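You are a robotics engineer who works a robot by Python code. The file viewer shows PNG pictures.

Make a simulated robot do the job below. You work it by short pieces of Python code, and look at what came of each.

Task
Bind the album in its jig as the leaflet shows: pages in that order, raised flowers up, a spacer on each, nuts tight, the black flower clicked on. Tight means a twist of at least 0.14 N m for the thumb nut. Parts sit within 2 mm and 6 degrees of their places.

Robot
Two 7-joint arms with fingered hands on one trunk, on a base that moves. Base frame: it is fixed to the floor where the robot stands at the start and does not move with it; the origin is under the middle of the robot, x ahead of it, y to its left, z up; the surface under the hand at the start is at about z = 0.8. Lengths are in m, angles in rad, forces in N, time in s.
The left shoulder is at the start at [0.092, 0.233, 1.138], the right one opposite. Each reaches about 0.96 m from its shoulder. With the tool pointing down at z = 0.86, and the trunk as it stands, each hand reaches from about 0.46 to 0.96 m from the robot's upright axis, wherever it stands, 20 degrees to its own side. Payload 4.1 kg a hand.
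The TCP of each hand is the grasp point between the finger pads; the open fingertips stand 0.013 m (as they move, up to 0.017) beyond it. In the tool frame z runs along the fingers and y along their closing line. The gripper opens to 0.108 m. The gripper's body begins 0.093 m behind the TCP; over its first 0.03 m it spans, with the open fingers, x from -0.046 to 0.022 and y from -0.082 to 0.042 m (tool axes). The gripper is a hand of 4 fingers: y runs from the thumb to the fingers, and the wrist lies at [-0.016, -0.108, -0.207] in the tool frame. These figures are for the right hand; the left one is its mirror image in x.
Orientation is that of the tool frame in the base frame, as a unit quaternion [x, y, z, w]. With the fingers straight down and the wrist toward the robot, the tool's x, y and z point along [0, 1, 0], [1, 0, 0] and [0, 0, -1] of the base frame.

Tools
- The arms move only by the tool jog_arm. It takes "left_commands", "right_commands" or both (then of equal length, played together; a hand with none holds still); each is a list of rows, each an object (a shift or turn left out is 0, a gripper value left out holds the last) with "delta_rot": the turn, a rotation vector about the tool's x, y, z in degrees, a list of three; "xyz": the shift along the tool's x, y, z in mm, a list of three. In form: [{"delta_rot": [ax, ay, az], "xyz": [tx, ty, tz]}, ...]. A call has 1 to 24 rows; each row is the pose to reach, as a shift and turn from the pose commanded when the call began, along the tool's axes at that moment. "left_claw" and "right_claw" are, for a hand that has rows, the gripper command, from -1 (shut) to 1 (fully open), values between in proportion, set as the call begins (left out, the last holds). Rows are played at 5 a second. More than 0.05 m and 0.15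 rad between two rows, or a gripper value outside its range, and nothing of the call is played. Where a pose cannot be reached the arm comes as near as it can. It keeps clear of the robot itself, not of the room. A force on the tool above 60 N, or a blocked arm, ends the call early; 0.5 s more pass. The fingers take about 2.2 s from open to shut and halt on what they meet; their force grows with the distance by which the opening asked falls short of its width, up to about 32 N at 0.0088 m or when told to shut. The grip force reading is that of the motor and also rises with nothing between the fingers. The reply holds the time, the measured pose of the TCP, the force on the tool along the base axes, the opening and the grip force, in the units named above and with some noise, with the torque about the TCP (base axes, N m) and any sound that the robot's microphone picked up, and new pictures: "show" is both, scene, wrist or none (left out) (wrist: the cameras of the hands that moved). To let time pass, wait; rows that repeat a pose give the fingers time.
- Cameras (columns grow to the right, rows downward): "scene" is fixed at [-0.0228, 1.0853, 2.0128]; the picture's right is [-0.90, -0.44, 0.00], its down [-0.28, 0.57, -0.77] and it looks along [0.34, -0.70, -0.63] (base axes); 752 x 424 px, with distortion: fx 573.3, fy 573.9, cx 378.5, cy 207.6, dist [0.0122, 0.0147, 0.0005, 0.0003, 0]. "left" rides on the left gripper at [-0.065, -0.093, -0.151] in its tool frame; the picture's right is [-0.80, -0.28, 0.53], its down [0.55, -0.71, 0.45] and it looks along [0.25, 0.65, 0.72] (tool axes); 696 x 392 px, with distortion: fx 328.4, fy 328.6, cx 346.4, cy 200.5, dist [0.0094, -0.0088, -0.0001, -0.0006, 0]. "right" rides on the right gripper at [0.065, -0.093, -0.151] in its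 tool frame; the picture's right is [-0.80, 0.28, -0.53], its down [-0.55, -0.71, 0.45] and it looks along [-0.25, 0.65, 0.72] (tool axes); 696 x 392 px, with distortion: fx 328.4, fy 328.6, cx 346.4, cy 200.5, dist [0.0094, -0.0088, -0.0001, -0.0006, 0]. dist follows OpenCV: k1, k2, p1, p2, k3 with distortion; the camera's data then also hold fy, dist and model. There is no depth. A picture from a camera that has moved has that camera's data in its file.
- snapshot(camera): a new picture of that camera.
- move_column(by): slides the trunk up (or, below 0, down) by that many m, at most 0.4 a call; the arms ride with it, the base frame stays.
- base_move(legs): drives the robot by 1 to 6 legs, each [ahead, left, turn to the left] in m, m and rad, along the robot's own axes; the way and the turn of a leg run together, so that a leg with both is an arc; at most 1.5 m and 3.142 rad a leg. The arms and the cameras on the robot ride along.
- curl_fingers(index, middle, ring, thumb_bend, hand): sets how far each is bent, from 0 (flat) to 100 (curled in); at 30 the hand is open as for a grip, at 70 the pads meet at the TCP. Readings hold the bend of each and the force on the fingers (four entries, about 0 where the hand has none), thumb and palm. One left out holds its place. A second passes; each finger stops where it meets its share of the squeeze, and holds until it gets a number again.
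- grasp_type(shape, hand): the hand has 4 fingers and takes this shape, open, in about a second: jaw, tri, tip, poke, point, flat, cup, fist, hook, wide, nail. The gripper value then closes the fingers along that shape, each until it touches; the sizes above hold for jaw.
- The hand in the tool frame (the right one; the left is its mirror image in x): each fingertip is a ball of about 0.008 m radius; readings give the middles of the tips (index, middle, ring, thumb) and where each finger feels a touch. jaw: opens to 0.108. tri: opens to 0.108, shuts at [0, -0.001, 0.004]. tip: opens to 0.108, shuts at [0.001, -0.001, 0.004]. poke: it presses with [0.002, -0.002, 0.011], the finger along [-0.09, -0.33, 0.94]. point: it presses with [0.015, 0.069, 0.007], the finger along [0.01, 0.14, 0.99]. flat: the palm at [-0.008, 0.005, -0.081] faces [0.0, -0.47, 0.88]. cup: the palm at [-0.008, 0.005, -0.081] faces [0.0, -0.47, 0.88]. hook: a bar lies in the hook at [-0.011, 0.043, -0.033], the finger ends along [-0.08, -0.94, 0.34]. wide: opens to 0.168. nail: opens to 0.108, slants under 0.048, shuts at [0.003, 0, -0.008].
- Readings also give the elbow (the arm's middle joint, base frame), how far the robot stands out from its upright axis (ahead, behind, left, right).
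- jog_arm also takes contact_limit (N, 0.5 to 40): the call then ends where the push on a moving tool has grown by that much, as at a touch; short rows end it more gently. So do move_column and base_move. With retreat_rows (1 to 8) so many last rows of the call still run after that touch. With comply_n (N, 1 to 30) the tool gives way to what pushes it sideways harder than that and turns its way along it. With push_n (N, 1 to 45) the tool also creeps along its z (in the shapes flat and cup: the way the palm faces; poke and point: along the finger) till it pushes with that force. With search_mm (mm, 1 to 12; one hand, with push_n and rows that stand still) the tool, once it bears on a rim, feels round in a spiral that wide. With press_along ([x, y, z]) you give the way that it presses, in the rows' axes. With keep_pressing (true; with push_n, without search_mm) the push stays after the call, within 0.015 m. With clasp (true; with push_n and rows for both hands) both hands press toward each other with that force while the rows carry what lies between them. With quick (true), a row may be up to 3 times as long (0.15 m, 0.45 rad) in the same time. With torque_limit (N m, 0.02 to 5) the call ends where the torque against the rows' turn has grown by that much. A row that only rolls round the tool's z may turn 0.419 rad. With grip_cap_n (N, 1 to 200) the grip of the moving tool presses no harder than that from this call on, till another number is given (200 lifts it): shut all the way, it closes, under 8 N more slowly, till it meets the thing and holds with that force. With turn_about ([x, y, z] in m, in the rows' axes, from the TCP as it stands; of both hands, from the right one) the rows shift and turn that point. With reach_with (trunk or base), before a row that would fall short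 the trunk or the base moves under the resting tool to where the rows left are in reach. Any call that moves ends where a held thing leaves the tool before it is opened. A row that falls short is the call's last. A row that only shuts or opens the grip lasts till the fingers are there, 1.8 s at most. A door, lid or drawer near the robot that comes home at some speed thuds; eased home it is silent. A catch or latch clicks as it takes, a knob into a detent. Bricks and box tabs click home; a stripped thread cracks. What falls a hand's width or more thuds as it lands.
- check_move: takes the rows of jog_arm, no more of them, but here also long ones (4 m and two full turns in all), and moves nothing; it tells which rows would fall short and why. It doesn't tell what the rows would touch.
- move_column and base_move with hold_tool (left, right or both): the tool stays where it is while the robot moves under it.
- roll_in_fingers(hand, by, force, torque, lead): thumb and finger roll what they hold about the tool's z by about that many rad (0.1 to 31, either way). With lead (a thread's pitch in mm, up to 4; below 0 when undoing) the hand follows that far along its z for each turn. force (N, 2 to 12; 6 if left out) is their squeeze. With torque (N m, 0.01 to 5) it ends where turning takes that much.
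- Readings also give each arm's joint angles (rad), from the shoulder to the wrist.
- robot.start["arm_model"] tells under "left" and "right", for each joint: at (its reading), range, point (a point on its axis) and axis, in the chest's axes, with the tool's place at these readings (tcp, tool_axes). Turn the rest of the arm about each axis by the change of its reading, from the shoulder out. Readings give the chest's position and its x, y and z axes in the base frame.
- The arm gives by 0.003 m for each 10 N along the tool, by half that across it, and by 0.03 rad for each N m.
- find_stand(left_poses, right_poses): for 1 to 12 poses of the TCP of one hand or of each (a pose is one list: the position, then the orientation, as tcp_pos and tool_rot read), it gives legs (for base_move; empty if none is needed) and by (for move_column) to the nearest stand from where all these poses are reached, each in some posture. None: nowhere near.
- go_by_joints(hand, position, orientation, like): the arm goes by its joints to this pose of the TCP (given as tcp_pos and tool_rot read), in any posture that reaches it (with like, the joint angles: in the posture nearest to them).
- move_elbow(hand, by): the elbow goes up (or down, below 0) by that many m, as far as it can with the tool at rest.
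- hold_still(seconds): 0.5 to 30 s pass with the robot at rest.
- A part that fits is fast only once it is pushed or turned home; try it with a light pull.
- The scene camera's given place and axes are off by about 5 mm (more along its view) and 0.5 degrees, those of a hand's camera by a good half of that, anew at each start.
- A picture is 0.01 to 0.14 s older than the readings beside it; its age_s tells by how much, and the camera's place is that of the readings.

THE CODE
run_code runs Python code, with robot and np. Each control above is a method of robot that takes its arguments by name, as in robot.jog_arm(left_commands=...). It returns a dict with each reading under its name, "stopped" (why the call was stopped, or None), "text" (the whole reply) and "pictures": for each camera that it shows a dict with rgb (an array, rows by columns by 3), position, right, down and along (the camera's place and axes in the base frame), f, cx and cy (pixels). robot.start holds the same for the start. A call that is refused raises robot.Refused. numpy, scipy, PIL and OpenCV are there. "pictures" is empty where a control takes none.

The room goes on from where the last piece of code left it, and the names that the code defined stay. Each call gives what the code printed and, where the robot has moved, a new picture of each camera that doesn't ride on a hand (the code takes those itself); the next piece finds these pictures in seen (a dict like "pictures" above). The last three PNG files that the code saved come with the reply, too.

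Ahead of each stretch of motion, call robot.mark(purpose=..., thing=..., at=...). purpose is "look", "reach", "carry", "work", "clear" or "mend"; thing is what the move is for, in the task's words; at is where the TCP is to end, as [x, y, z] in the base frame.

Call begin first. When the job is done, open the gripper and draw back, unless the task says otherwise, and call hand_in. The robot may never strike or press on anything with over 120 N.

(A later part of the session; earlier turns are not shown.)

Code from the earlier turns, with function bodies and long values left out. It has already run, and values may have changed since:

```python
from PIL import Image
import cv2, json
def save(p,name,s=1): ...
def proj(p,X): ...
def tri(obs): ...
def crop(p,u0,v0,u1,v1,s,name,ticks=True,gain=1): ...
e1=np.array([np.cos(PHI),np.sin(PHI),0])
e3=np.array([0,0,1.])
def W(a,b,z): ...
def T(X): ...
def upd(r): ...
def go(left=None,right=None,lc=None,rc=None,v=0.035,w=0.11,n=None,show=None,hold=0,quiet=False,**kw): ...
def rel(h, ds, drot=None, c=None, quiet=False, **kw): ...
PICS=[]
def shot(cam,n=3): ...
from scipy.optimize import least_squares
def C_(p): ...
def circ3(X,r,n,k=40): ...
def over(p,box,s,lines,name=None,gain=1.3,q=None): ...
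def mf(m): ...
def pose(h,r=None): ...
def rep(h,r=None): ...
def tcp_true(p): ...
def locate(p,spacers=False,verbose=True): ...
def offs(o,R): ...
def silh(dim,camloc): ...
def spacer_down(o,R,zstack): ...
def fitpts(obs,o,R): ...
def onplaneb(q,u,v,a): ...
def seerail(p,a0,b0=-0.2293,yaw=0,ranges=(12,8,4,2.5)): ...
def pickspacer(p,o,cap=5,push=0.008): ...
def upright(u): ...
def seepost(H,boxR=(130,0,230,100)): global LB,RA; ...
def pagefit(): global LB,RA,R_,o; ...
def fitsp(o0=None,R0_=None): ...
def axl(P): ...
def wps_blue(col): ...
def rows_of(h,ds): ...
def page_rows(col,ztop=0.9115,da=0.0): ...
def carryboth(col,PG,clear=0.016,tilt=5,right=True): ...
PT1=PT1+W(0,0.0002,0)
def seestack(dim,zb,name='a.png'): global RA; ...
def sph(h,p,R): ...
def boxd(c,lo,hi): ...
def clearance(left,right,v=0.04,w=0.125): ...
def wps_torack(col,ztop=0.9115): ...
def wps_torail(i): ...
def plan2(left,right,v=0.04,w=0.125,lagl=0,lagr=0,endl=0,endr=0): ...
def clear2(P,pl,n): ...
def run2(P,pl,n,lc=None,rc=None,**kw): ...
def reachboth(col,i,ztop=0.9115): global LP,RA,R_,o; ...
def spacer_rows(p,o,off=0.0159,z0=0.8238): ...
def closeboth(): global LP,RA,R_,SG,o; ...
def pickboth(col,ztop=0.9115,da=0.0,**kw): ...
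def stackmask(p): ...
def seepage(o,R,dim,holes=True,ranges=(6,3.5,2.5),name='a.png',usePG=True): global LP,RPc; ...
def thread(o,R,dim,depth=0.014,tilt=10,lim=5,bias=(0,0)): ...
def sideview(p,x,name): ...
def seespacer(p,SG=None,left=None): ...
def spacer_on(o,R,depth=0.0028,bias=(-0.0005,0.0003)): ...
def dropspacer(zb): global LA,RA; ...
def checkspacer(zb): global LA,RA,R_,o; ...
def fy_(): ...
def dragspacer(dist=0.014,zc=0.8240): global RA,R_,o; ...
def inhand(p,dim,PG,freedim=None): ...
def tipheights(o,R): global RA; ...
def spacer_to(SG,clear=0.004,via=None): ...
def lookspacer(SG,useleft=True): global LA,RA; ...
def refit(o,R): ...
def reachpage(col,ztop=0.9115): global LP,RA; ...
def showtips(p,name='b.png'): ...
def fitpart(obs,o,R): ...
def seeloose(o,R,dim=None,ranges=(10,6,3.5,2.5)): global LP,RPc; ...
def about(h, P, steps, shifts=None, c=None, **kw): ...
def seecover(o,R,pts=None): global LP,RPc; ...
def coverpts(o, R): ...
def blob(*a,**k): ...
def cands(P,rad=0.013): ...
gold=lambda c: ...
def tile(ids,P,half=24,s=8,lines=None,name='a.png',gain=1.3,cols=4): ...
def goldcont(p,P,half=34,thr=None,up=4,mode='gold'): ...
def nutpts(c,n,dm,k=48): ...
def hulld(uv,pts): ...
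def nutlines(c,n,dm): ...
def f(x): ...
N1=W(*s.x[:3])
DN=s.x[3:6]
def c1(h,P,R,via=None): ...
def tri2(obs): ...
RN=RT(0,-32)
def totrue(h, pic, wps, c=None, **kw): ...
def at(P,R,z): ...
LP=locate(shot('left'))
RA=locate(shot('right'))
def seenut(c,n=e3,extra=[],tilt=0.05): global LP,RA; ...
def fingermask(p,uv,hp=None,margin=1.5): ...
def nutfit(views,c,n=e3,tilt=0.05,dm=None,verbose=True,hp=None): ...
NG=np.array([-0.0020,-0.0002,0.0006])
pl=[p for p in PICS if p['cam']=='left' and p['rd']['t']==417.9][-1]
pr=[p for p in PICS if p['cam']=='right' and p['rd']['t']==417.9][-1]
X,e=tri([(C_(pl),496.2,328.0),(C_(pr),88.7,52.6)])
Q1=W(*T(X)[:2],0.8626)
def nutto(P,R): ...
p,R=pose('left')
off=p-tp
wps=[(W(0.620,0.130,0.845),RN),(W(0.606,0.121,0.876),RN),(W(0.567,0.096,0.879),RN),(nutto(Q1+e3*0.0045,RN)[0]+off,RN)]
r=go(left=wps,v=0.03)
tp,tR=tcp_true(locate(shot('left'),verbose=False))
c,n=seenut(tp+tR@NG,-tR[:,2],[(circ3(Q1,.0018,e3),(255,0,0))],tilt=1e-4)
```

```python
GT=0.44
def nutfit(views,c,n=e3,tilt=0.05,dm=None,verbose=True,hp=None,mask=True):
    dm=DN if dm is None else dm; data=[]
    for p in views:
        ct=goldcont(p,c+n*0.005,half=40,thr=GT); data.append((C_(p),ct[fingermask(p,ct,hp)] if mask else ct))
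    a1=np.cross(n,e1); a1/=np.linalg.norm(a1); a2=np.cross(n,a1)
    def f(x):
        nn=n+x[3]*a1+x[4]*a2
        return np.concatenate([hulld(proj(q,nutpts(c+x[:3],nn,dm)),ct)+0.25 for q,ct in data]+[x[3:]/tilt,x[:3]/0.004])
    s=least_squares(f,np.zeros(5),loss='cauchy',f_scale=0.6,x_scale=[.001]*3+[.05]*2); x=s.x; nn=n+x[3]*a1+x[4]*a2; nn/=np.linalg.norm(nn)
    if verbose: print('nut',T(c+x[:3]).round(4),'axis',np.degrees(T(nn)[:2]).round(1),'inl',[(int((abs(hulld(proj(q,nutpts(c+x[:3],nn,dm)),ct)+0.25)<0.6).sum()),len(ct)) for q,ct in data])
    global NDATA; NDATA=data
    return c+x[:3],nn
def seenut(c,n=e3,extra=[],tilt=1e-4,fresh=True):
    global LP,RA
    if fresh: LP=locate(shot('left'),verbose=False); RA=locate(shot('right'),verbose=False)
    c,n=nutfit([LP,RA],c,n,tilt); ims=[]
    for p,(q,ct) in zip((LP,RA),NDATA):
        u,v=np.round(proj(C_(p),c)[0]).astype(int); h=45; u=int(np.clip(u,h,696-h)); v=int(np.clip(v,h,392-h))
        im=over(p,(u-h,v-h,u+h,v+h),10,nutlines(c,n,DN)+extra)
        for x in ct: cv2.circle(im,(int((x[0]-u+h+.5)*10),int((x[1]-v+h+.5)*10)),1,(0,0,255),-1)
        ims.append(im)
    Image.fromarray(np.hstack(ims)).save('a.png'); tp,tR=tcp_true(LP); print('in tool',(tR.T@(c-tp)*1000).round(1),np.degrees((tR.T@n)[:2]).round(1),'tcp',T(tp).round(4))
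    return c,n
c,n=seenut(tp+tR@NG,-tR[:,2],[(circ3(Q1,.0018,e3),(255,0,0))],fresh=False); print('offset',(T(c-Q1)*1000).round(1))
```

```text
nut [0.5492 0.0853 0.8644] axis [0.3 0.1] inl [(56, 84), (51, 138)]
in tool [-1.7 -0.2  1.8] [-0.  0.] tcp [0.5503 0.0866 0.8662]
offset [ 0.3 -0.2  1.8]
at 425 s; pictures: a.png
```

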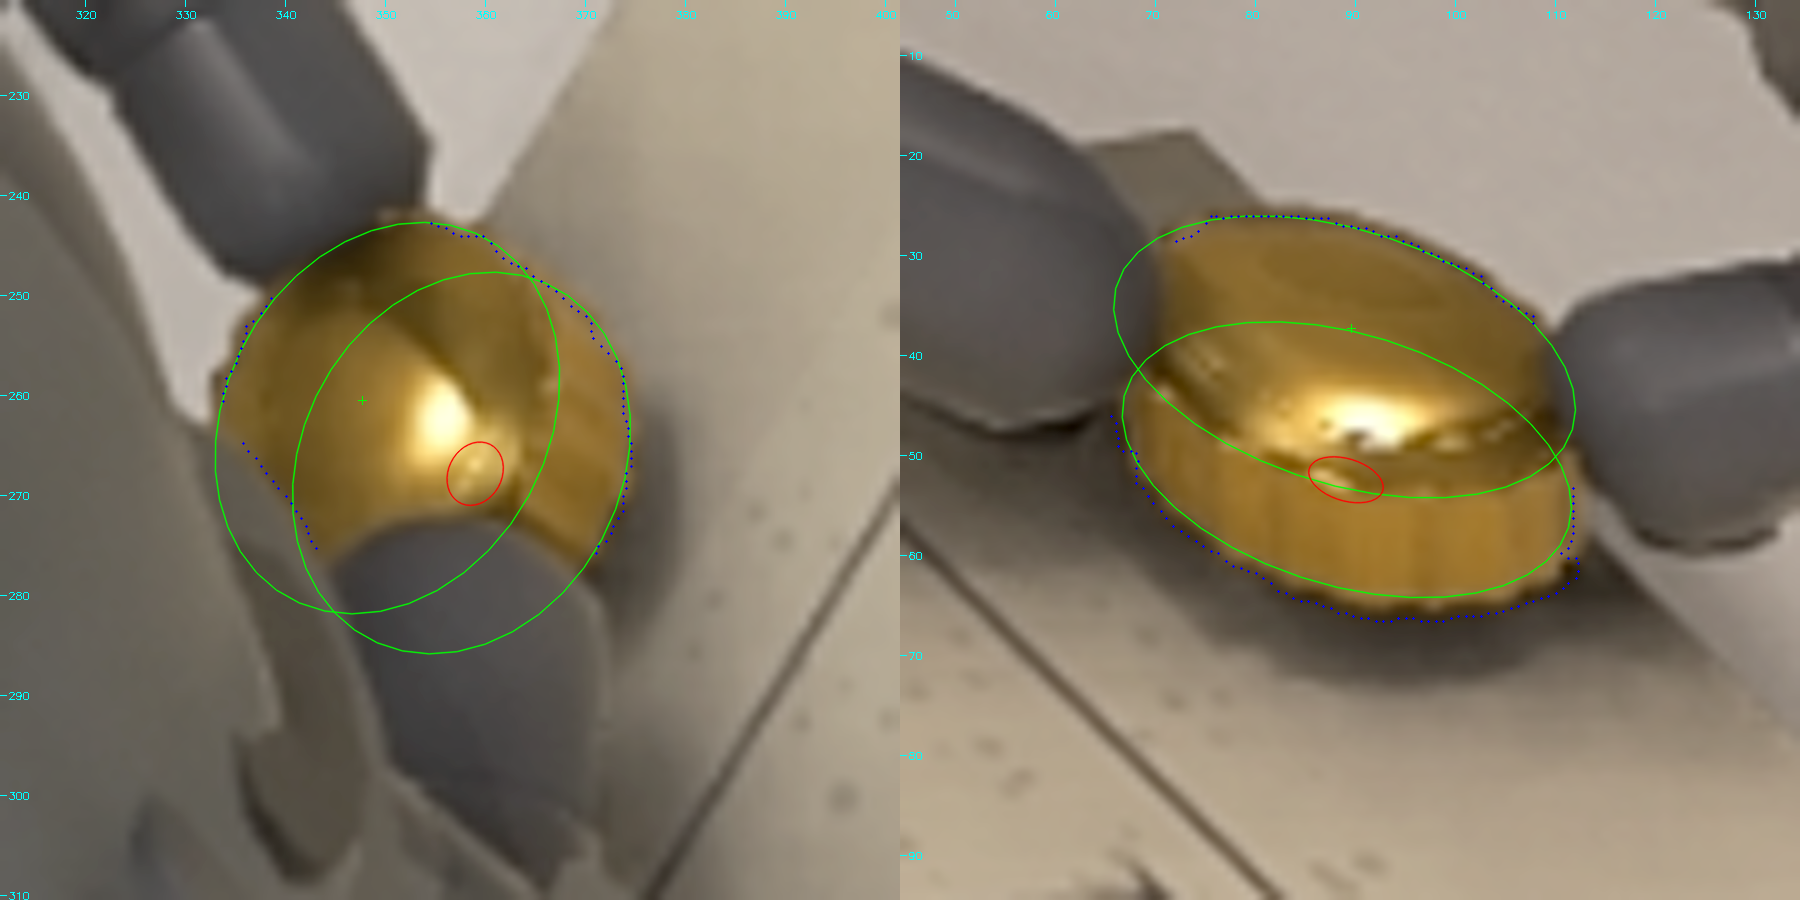

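```python
r=rel('left',[(0,0.0002,-0.0015),(0,0.0003,-0.003),(0,0.0003,-0.0045),(0,0.0003,-0.006)],contact_limit=1.5); print(r['left_fingertips'])
tp,tR=tcp_true(locate(shot('left'),verbose=False))
c,n=seenut(tp+tR@NG,-tR[:,2],[(circ3(Q1,.0018,e3),(255,0,0))]); print('offset',(T(c-Q1)*1000).round(1),'by hand',(T(tp+tR@NG-Q1)*1000).round(1))
```

```text
left t 426.1 T [0.5515 0.0872 0.8613] pyr [ -0.21 -31.88  -0.37] F [-0.4 -0.4  0.4] M [ 0.02 -0.    0.  ] gap 0.0174 ff [3.6, 0.0, 0.0, 0.0, 3.9, 0.1] stop None
  extra {'left_touch': [[-0.0011, 0.0104, -0.0078], None, None, [-0.0018, -0.01, -0.0069]]}
[[-0.0029, 0.0173, -0.0081], [0.0088, -0.0029, -0.061], [0.0265, -0.005, -0.0697], [-0.0016, -0.0171, -0.0085]]
nut [0.5495 0.0854 0.8593] axis [0.4 0.2] inl [(60, 91), (32, 140)]
in tool [-1.8 -0.2  2.5] [0. 0.] tcp [0.5505 0.0868 0.8618]
offset [ 0.6 -0.1 -3.3] by hand [ 0.5 -0.3 -1.4]
at 426 s; pictures: scene, a.png
```

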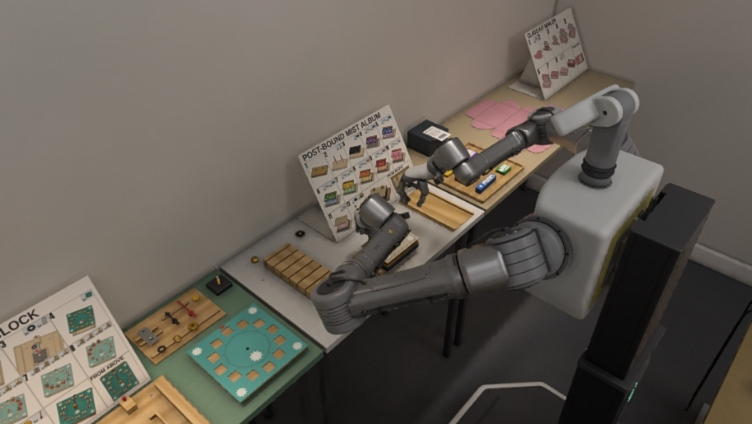

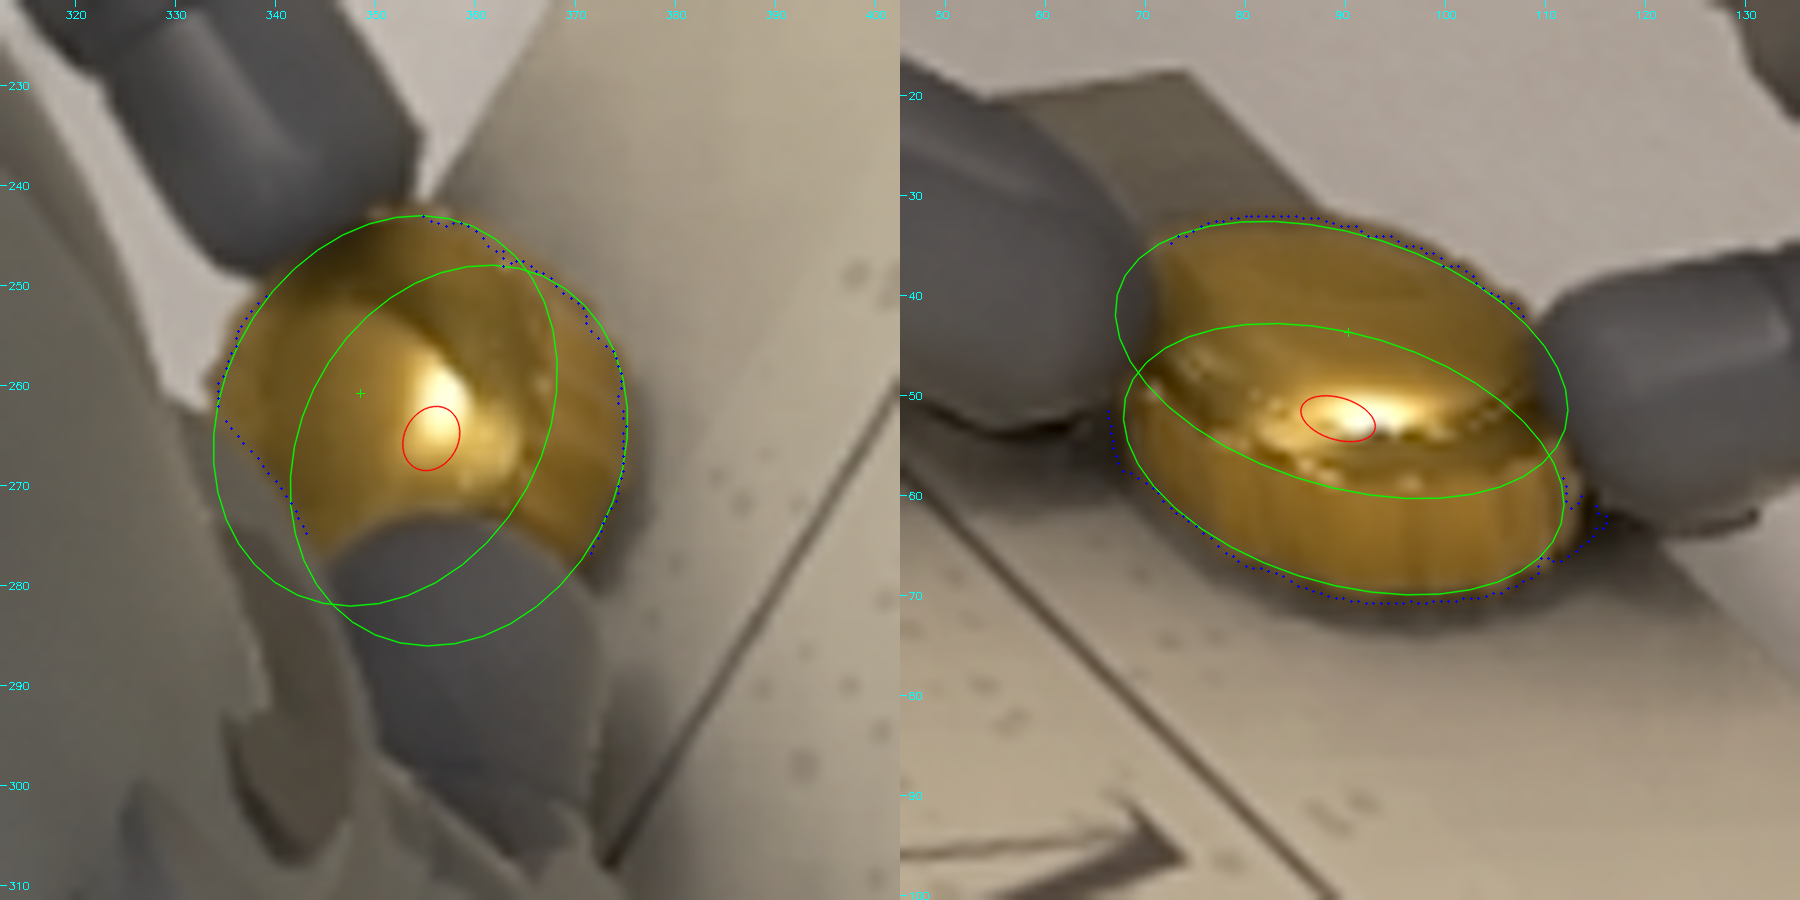

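```python
robot.mark(purpose='work',thing='thumb nut',at=list(W(0.5505,0.087,0.8565)))
r=rel('left',[(0,0,0)]*4,push_n=2); print(r['left_fingertips']); print(r['text'][:300])
tp,tR=tcp_true(locate(shot('left'),verbose=False))
c,n=seenut(tp+tR@NG,-tR[:,2],[(circ3(Q1,.0018,e3),(255,0,0))]); print('offset',(T(c-Q1)*1000).round(1),'by hand',(T(tp+tR@NG-Q1)*1000).round(1))
```

```text
left t 427.4 T [0.5504 0.0872 0.8599] pyr [ -0.16 -31.83  -0.45] F [-0.4  0.2  0.5] M [ 0.02 -0.    0.01] gap 0.0175 ff [4.5, 0.0, 0.1, 0.0, 4.7, 0.0] stop None
  extra {'left_touch': [[-0.0012, 0.011, -0.008], None, None, [-0.0023, -0.0102, -0.008]]}
[[-0.0029, 0.0173, -0.0081], [0.0088, -0.0029, -0.061], [0.0265, -0.005, -0.0697], [-0.001, -0.0156, -0.0087]]
t: 427.4
left_tcp_pos: [0.5544, -0.0589, 0.8583]
left_tool_rot: [0.931, 0.365, -0.004, -0.001]
left_contact_force: [-0.2, -0.4, 2.1]
left_mean force: [-0.38, 0.3, 0.49]
left_moment: [0.02, -0.01, 0.01]
left_finger_gap: 0.0175
left_finger_force: 5.4
left_shape: nail
left_bend: [71.0, 99.0, 100.0, 29.
nut [0.5495 0.0856 0.8576] axis [0.3 0.2] inl [(68, 84), (65, 125)]
in tool [-1.6  0.2  2.1] [-0. -0.] tcp [0.5502 0.0871 0.8597]
offset [ 0.6  0.1 -5. ] by hand [ 0.1  0.  -3.5]
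at 427 s; pictures: scene, a.png
```

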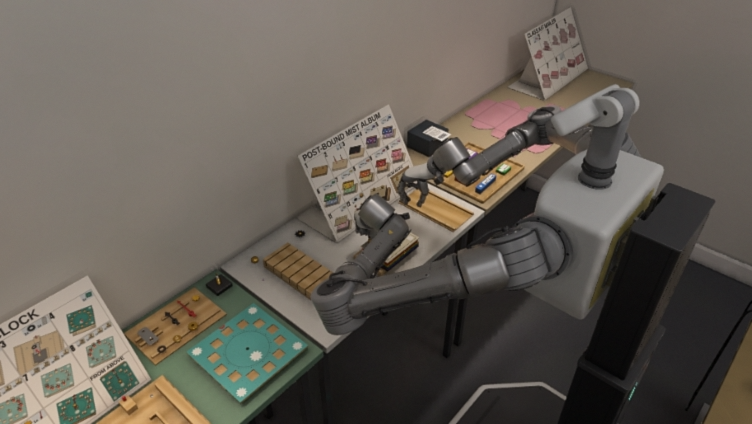

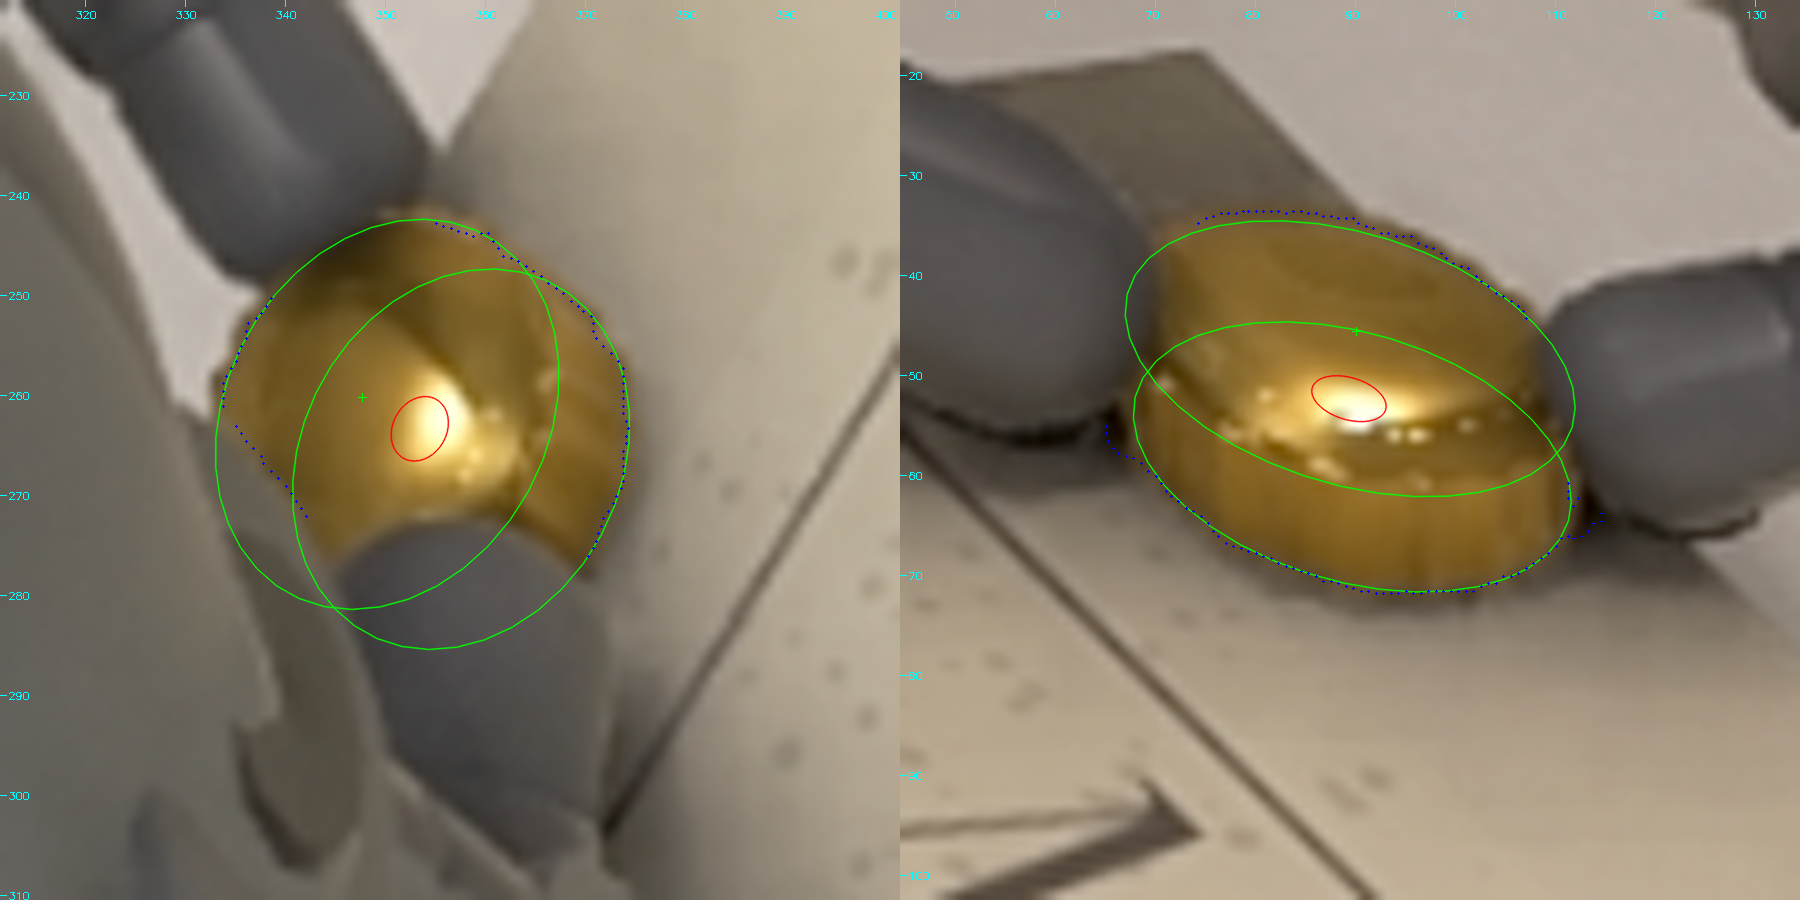

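```python
def rollnut(h,**kw):
    r=upd(robot.roll_in_fingers(hand=h,**kw)); rep(h)
    print([l for l in r['text'].split('\n') if not l.startswith(('left','right','t:','trunk','robot','stands','chest'))]); print(r[h+'_fingertips']); return r
r=rollnut('left',by=6.3,lead=1.0,force=5,torque=0.08)
c,n=seenut(c-e3*0.001,e3,[(circ3(Q1,.0018,e3),(255,0,0))]); print('offset',(T(c-Q1)*1000).round(1))
```

```text
left t 447.2 T [0.5518 0.0851 0.8585] pyr [  0.16 147.02   0.41] F [-0.2 -0.1 -0.1] M [ 0.    0.02 -0.01] gap 0.0276 ff [0.1, 0.1, 0.0, 0.0, 0.0, 0.0] stop None
  extra {'fingers rolled': 6.301, 'strokes': 3}
['fingers rolled: 6.301', 'strokes: 3']
[[-0.0011, 0.022, -0.0082], [0.0088, -0.0042, -0.0525], [0.027, -0.008, -0.0597], [-0.0006, -0.022, -0.0088]]
nut [0.5474 0.0854 0.8564] axis [ 0. -0.] inl [(46, 99), (66, 149)]
in tool [1.  2.2 3.5] [0.4 0.2] tcp [0.5498 0.0851 0.8599]
offset [-1.5 -0.1 -6.2]
at 447 s; pictures: scene, a.png
```

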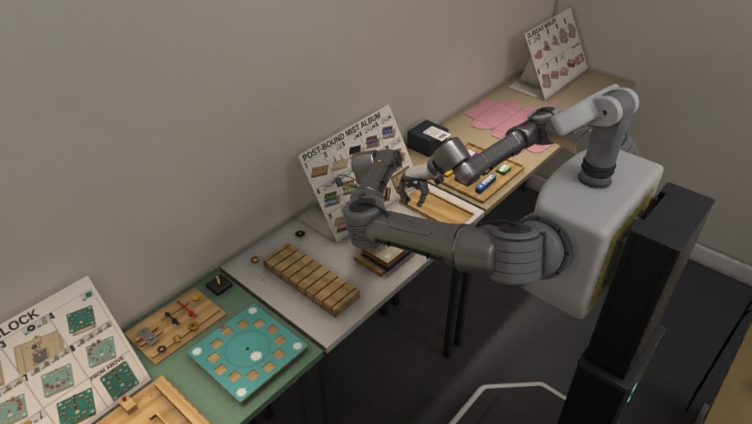

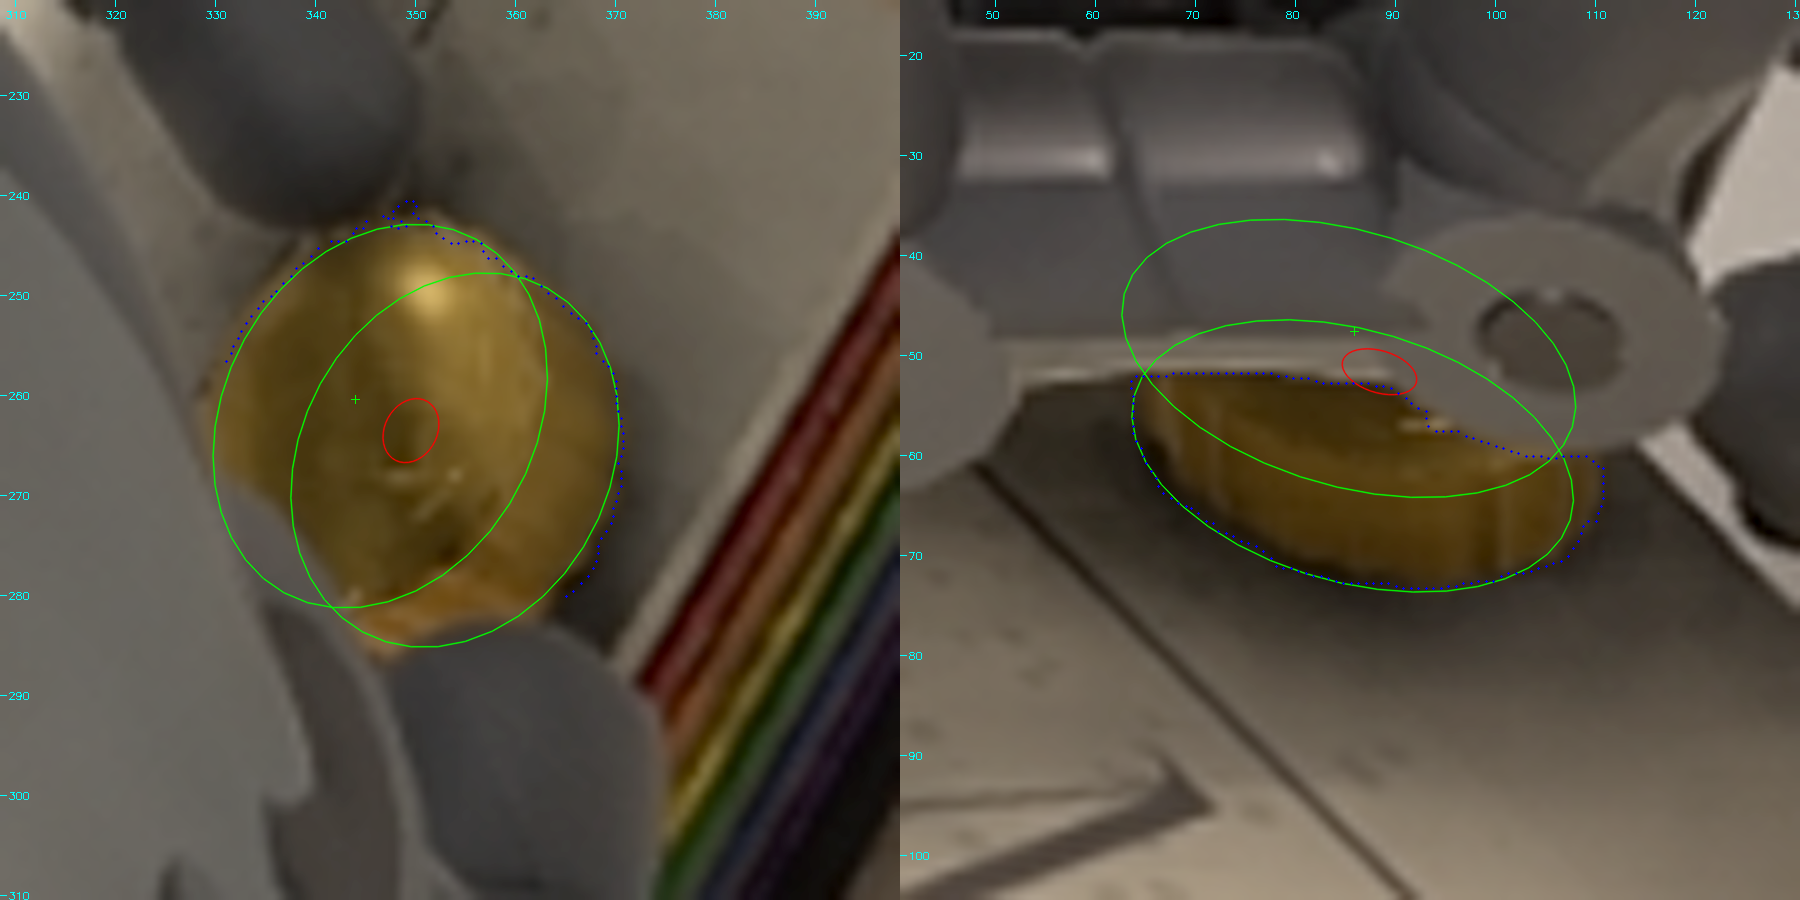

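```python
print(r['text'])
save(LP,'a.png',2); save(RA,'b.png',2); crop(shot('scene',4),280,120,520,320,5,'c.png',gain=1.3)
```

```text
t: 447.2
left_tcp_pos: [0.5527, -0.0605, 0.858]
left_tool_rot: [-0.357, 0.934, -0.001, -0.002]
left_contact_force: [0.0, 0.4, -0.3]
left_mean force: [-0.24, -0.09, -0.09]
left_moment: [0.01, 0.02, -0.01]
left_finger_gap: 0.0276
left_finger_force: 0.1
left_shape: nail
left_bend: [68.0, 93.0, 95.0, 29.0]
left_finger forces: [0.1, 0.1, 0.0, 0.0, 0.0, 0.0]
left_fingertips: [[-0.0011, 0.022, -0.0082], [0.0088, -0.0042, -0.0525], [0.027, -0.008, -0.0597], [-0.0006, -0.022, -0.0088]]
left_joint angles: [1.265, 0.37, -1.26, 1.25, 1.667, -2.018, -2.555]
left_elbow: [0.4526, 0.1509, 1.1326]
right_tcp_pos: [0.4996, -0.2489, 0.8986]
right_tool_rot: [0.71, 0.705, -0.001, 0.002]
right_contact_force: [0.4, -0.4, -0.7]
right_mean force: [-0.05, 0.03, 0.27]
right_moment: [-0.02, 0.0, 0.03]
right_finger_gap: 0.0227
right_finger_force: 0.1
right_shape: tri
right_bend: [61.0, 61.0, 95.0, 62.0]
right_finger forces: [0.0, 0.1, 0.0, 0.1, 0.0, 0.0]
right_fingertips: [[0.0094, 0.02, 0.0039], [-0.01, 0.0199, 0.004], [-0.0267, -0.0076, -0.0599], [-0.0001, -0.0202, 0.0039]]
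right_joint angles: [0.967, 0.878, -1.258, 2.129, 0.536, -1.271, 1.288]
right_elbow: [0.1776, -0.5285, 1.1081]
trunk travel left (down, up): [-0.726, 0.214]
robot x, y, heading: [-0.0554, 0.0137, -0.268]
stands out: [0.755, 0.289, 0.331, 0.534]
chest position: [-0.0524, 0.0141, 1.2201]
chest axes: [[0.9652, -0.2614, -0.0047], [0.2614, 0.9652, 0.0008], [0.0044, -0.002, 1.0]]
fingers rolled: 6.301
strokes: 3
at 447 s; pictures: a.png, b.png, c.png
```

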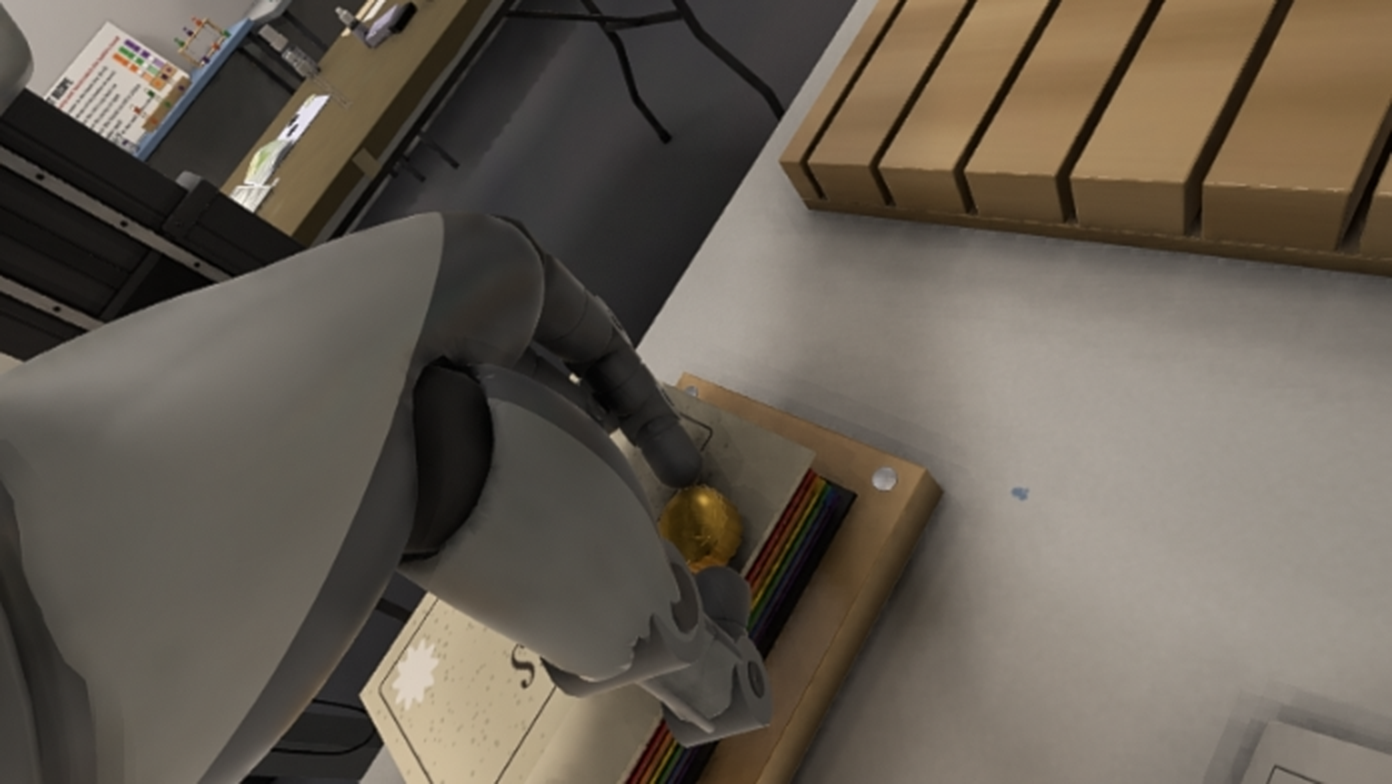

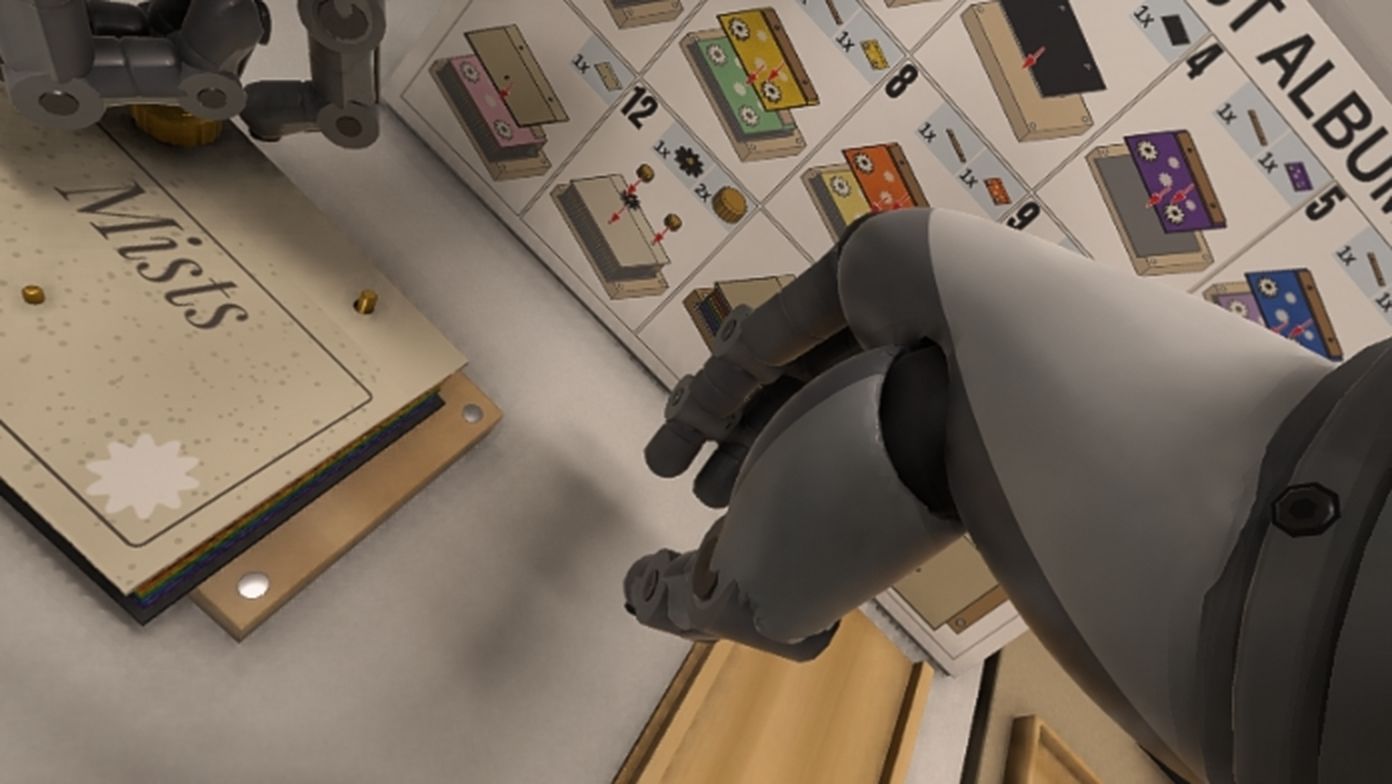

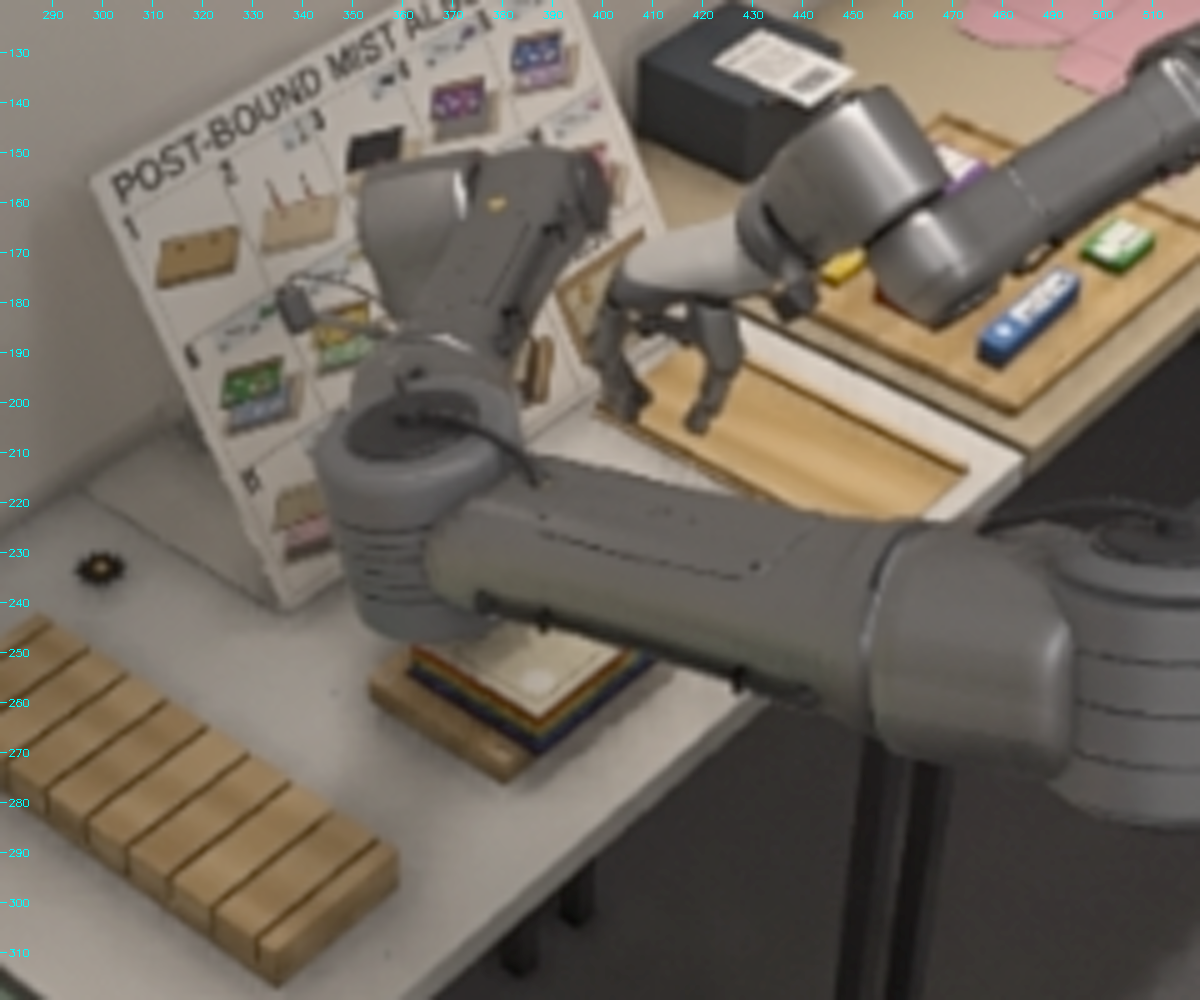

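```python
r=rel('left',[(-0.0018,-0.0006,0)])
r=rollnut('left',by=13,lead=1.0,force=5,torque=0.05)
c,n=seenut(c-e3*0.001,e3,[(circ3(PT1,.0018,e3),(255,0,0))]); print('offset',(T(c-PT1)*1000).round(1))
```

```text
left t 447.9 T [0.5506 0.084  0.8592] pyr [1.2000e-01 1.4699e+02 3.7000e-01] F [0.  0.7 0.3] M [0.05 0.02 0.  ] gap 0.0276 ff [0.1, 0.1, 0.0, 0.0, 0.0, 0.0] stop None
left t 507.2 T [0.5492 0.0847 0.8646] pyr [ -0.26 -58.11   0.68] F [-0.6 -0.1  0.2] M [-0.02 -0.01 -0.02] gap 0.0276 ff [0.2, 0.1, 0.0, 0.0, 0.0, 0.0] stop None
  extra {'fingers rolled': 13.003, 'strokes': 6}
['fingers rolled: 13.003', 'strokes: 6']
[[-0.0011, 0.022, -0.0082], [0.0106, -0.0044, -0.0507], [0.027, -0.008, -0.0597], [-0.0006, -0.022, -0.0088]]
nut [0.5487 0.0855 0.8561] axis [-0. -0.] inl [(88, 99), (127, 176)]
in tool [-0.1 -1.6  9.2] [ 0.7 -0.2] tcp [0.5496 0.0841 0.8654]
offset [ 0.5  0.5 -6.5]
at 507 s; pictures: scene, a.png
```

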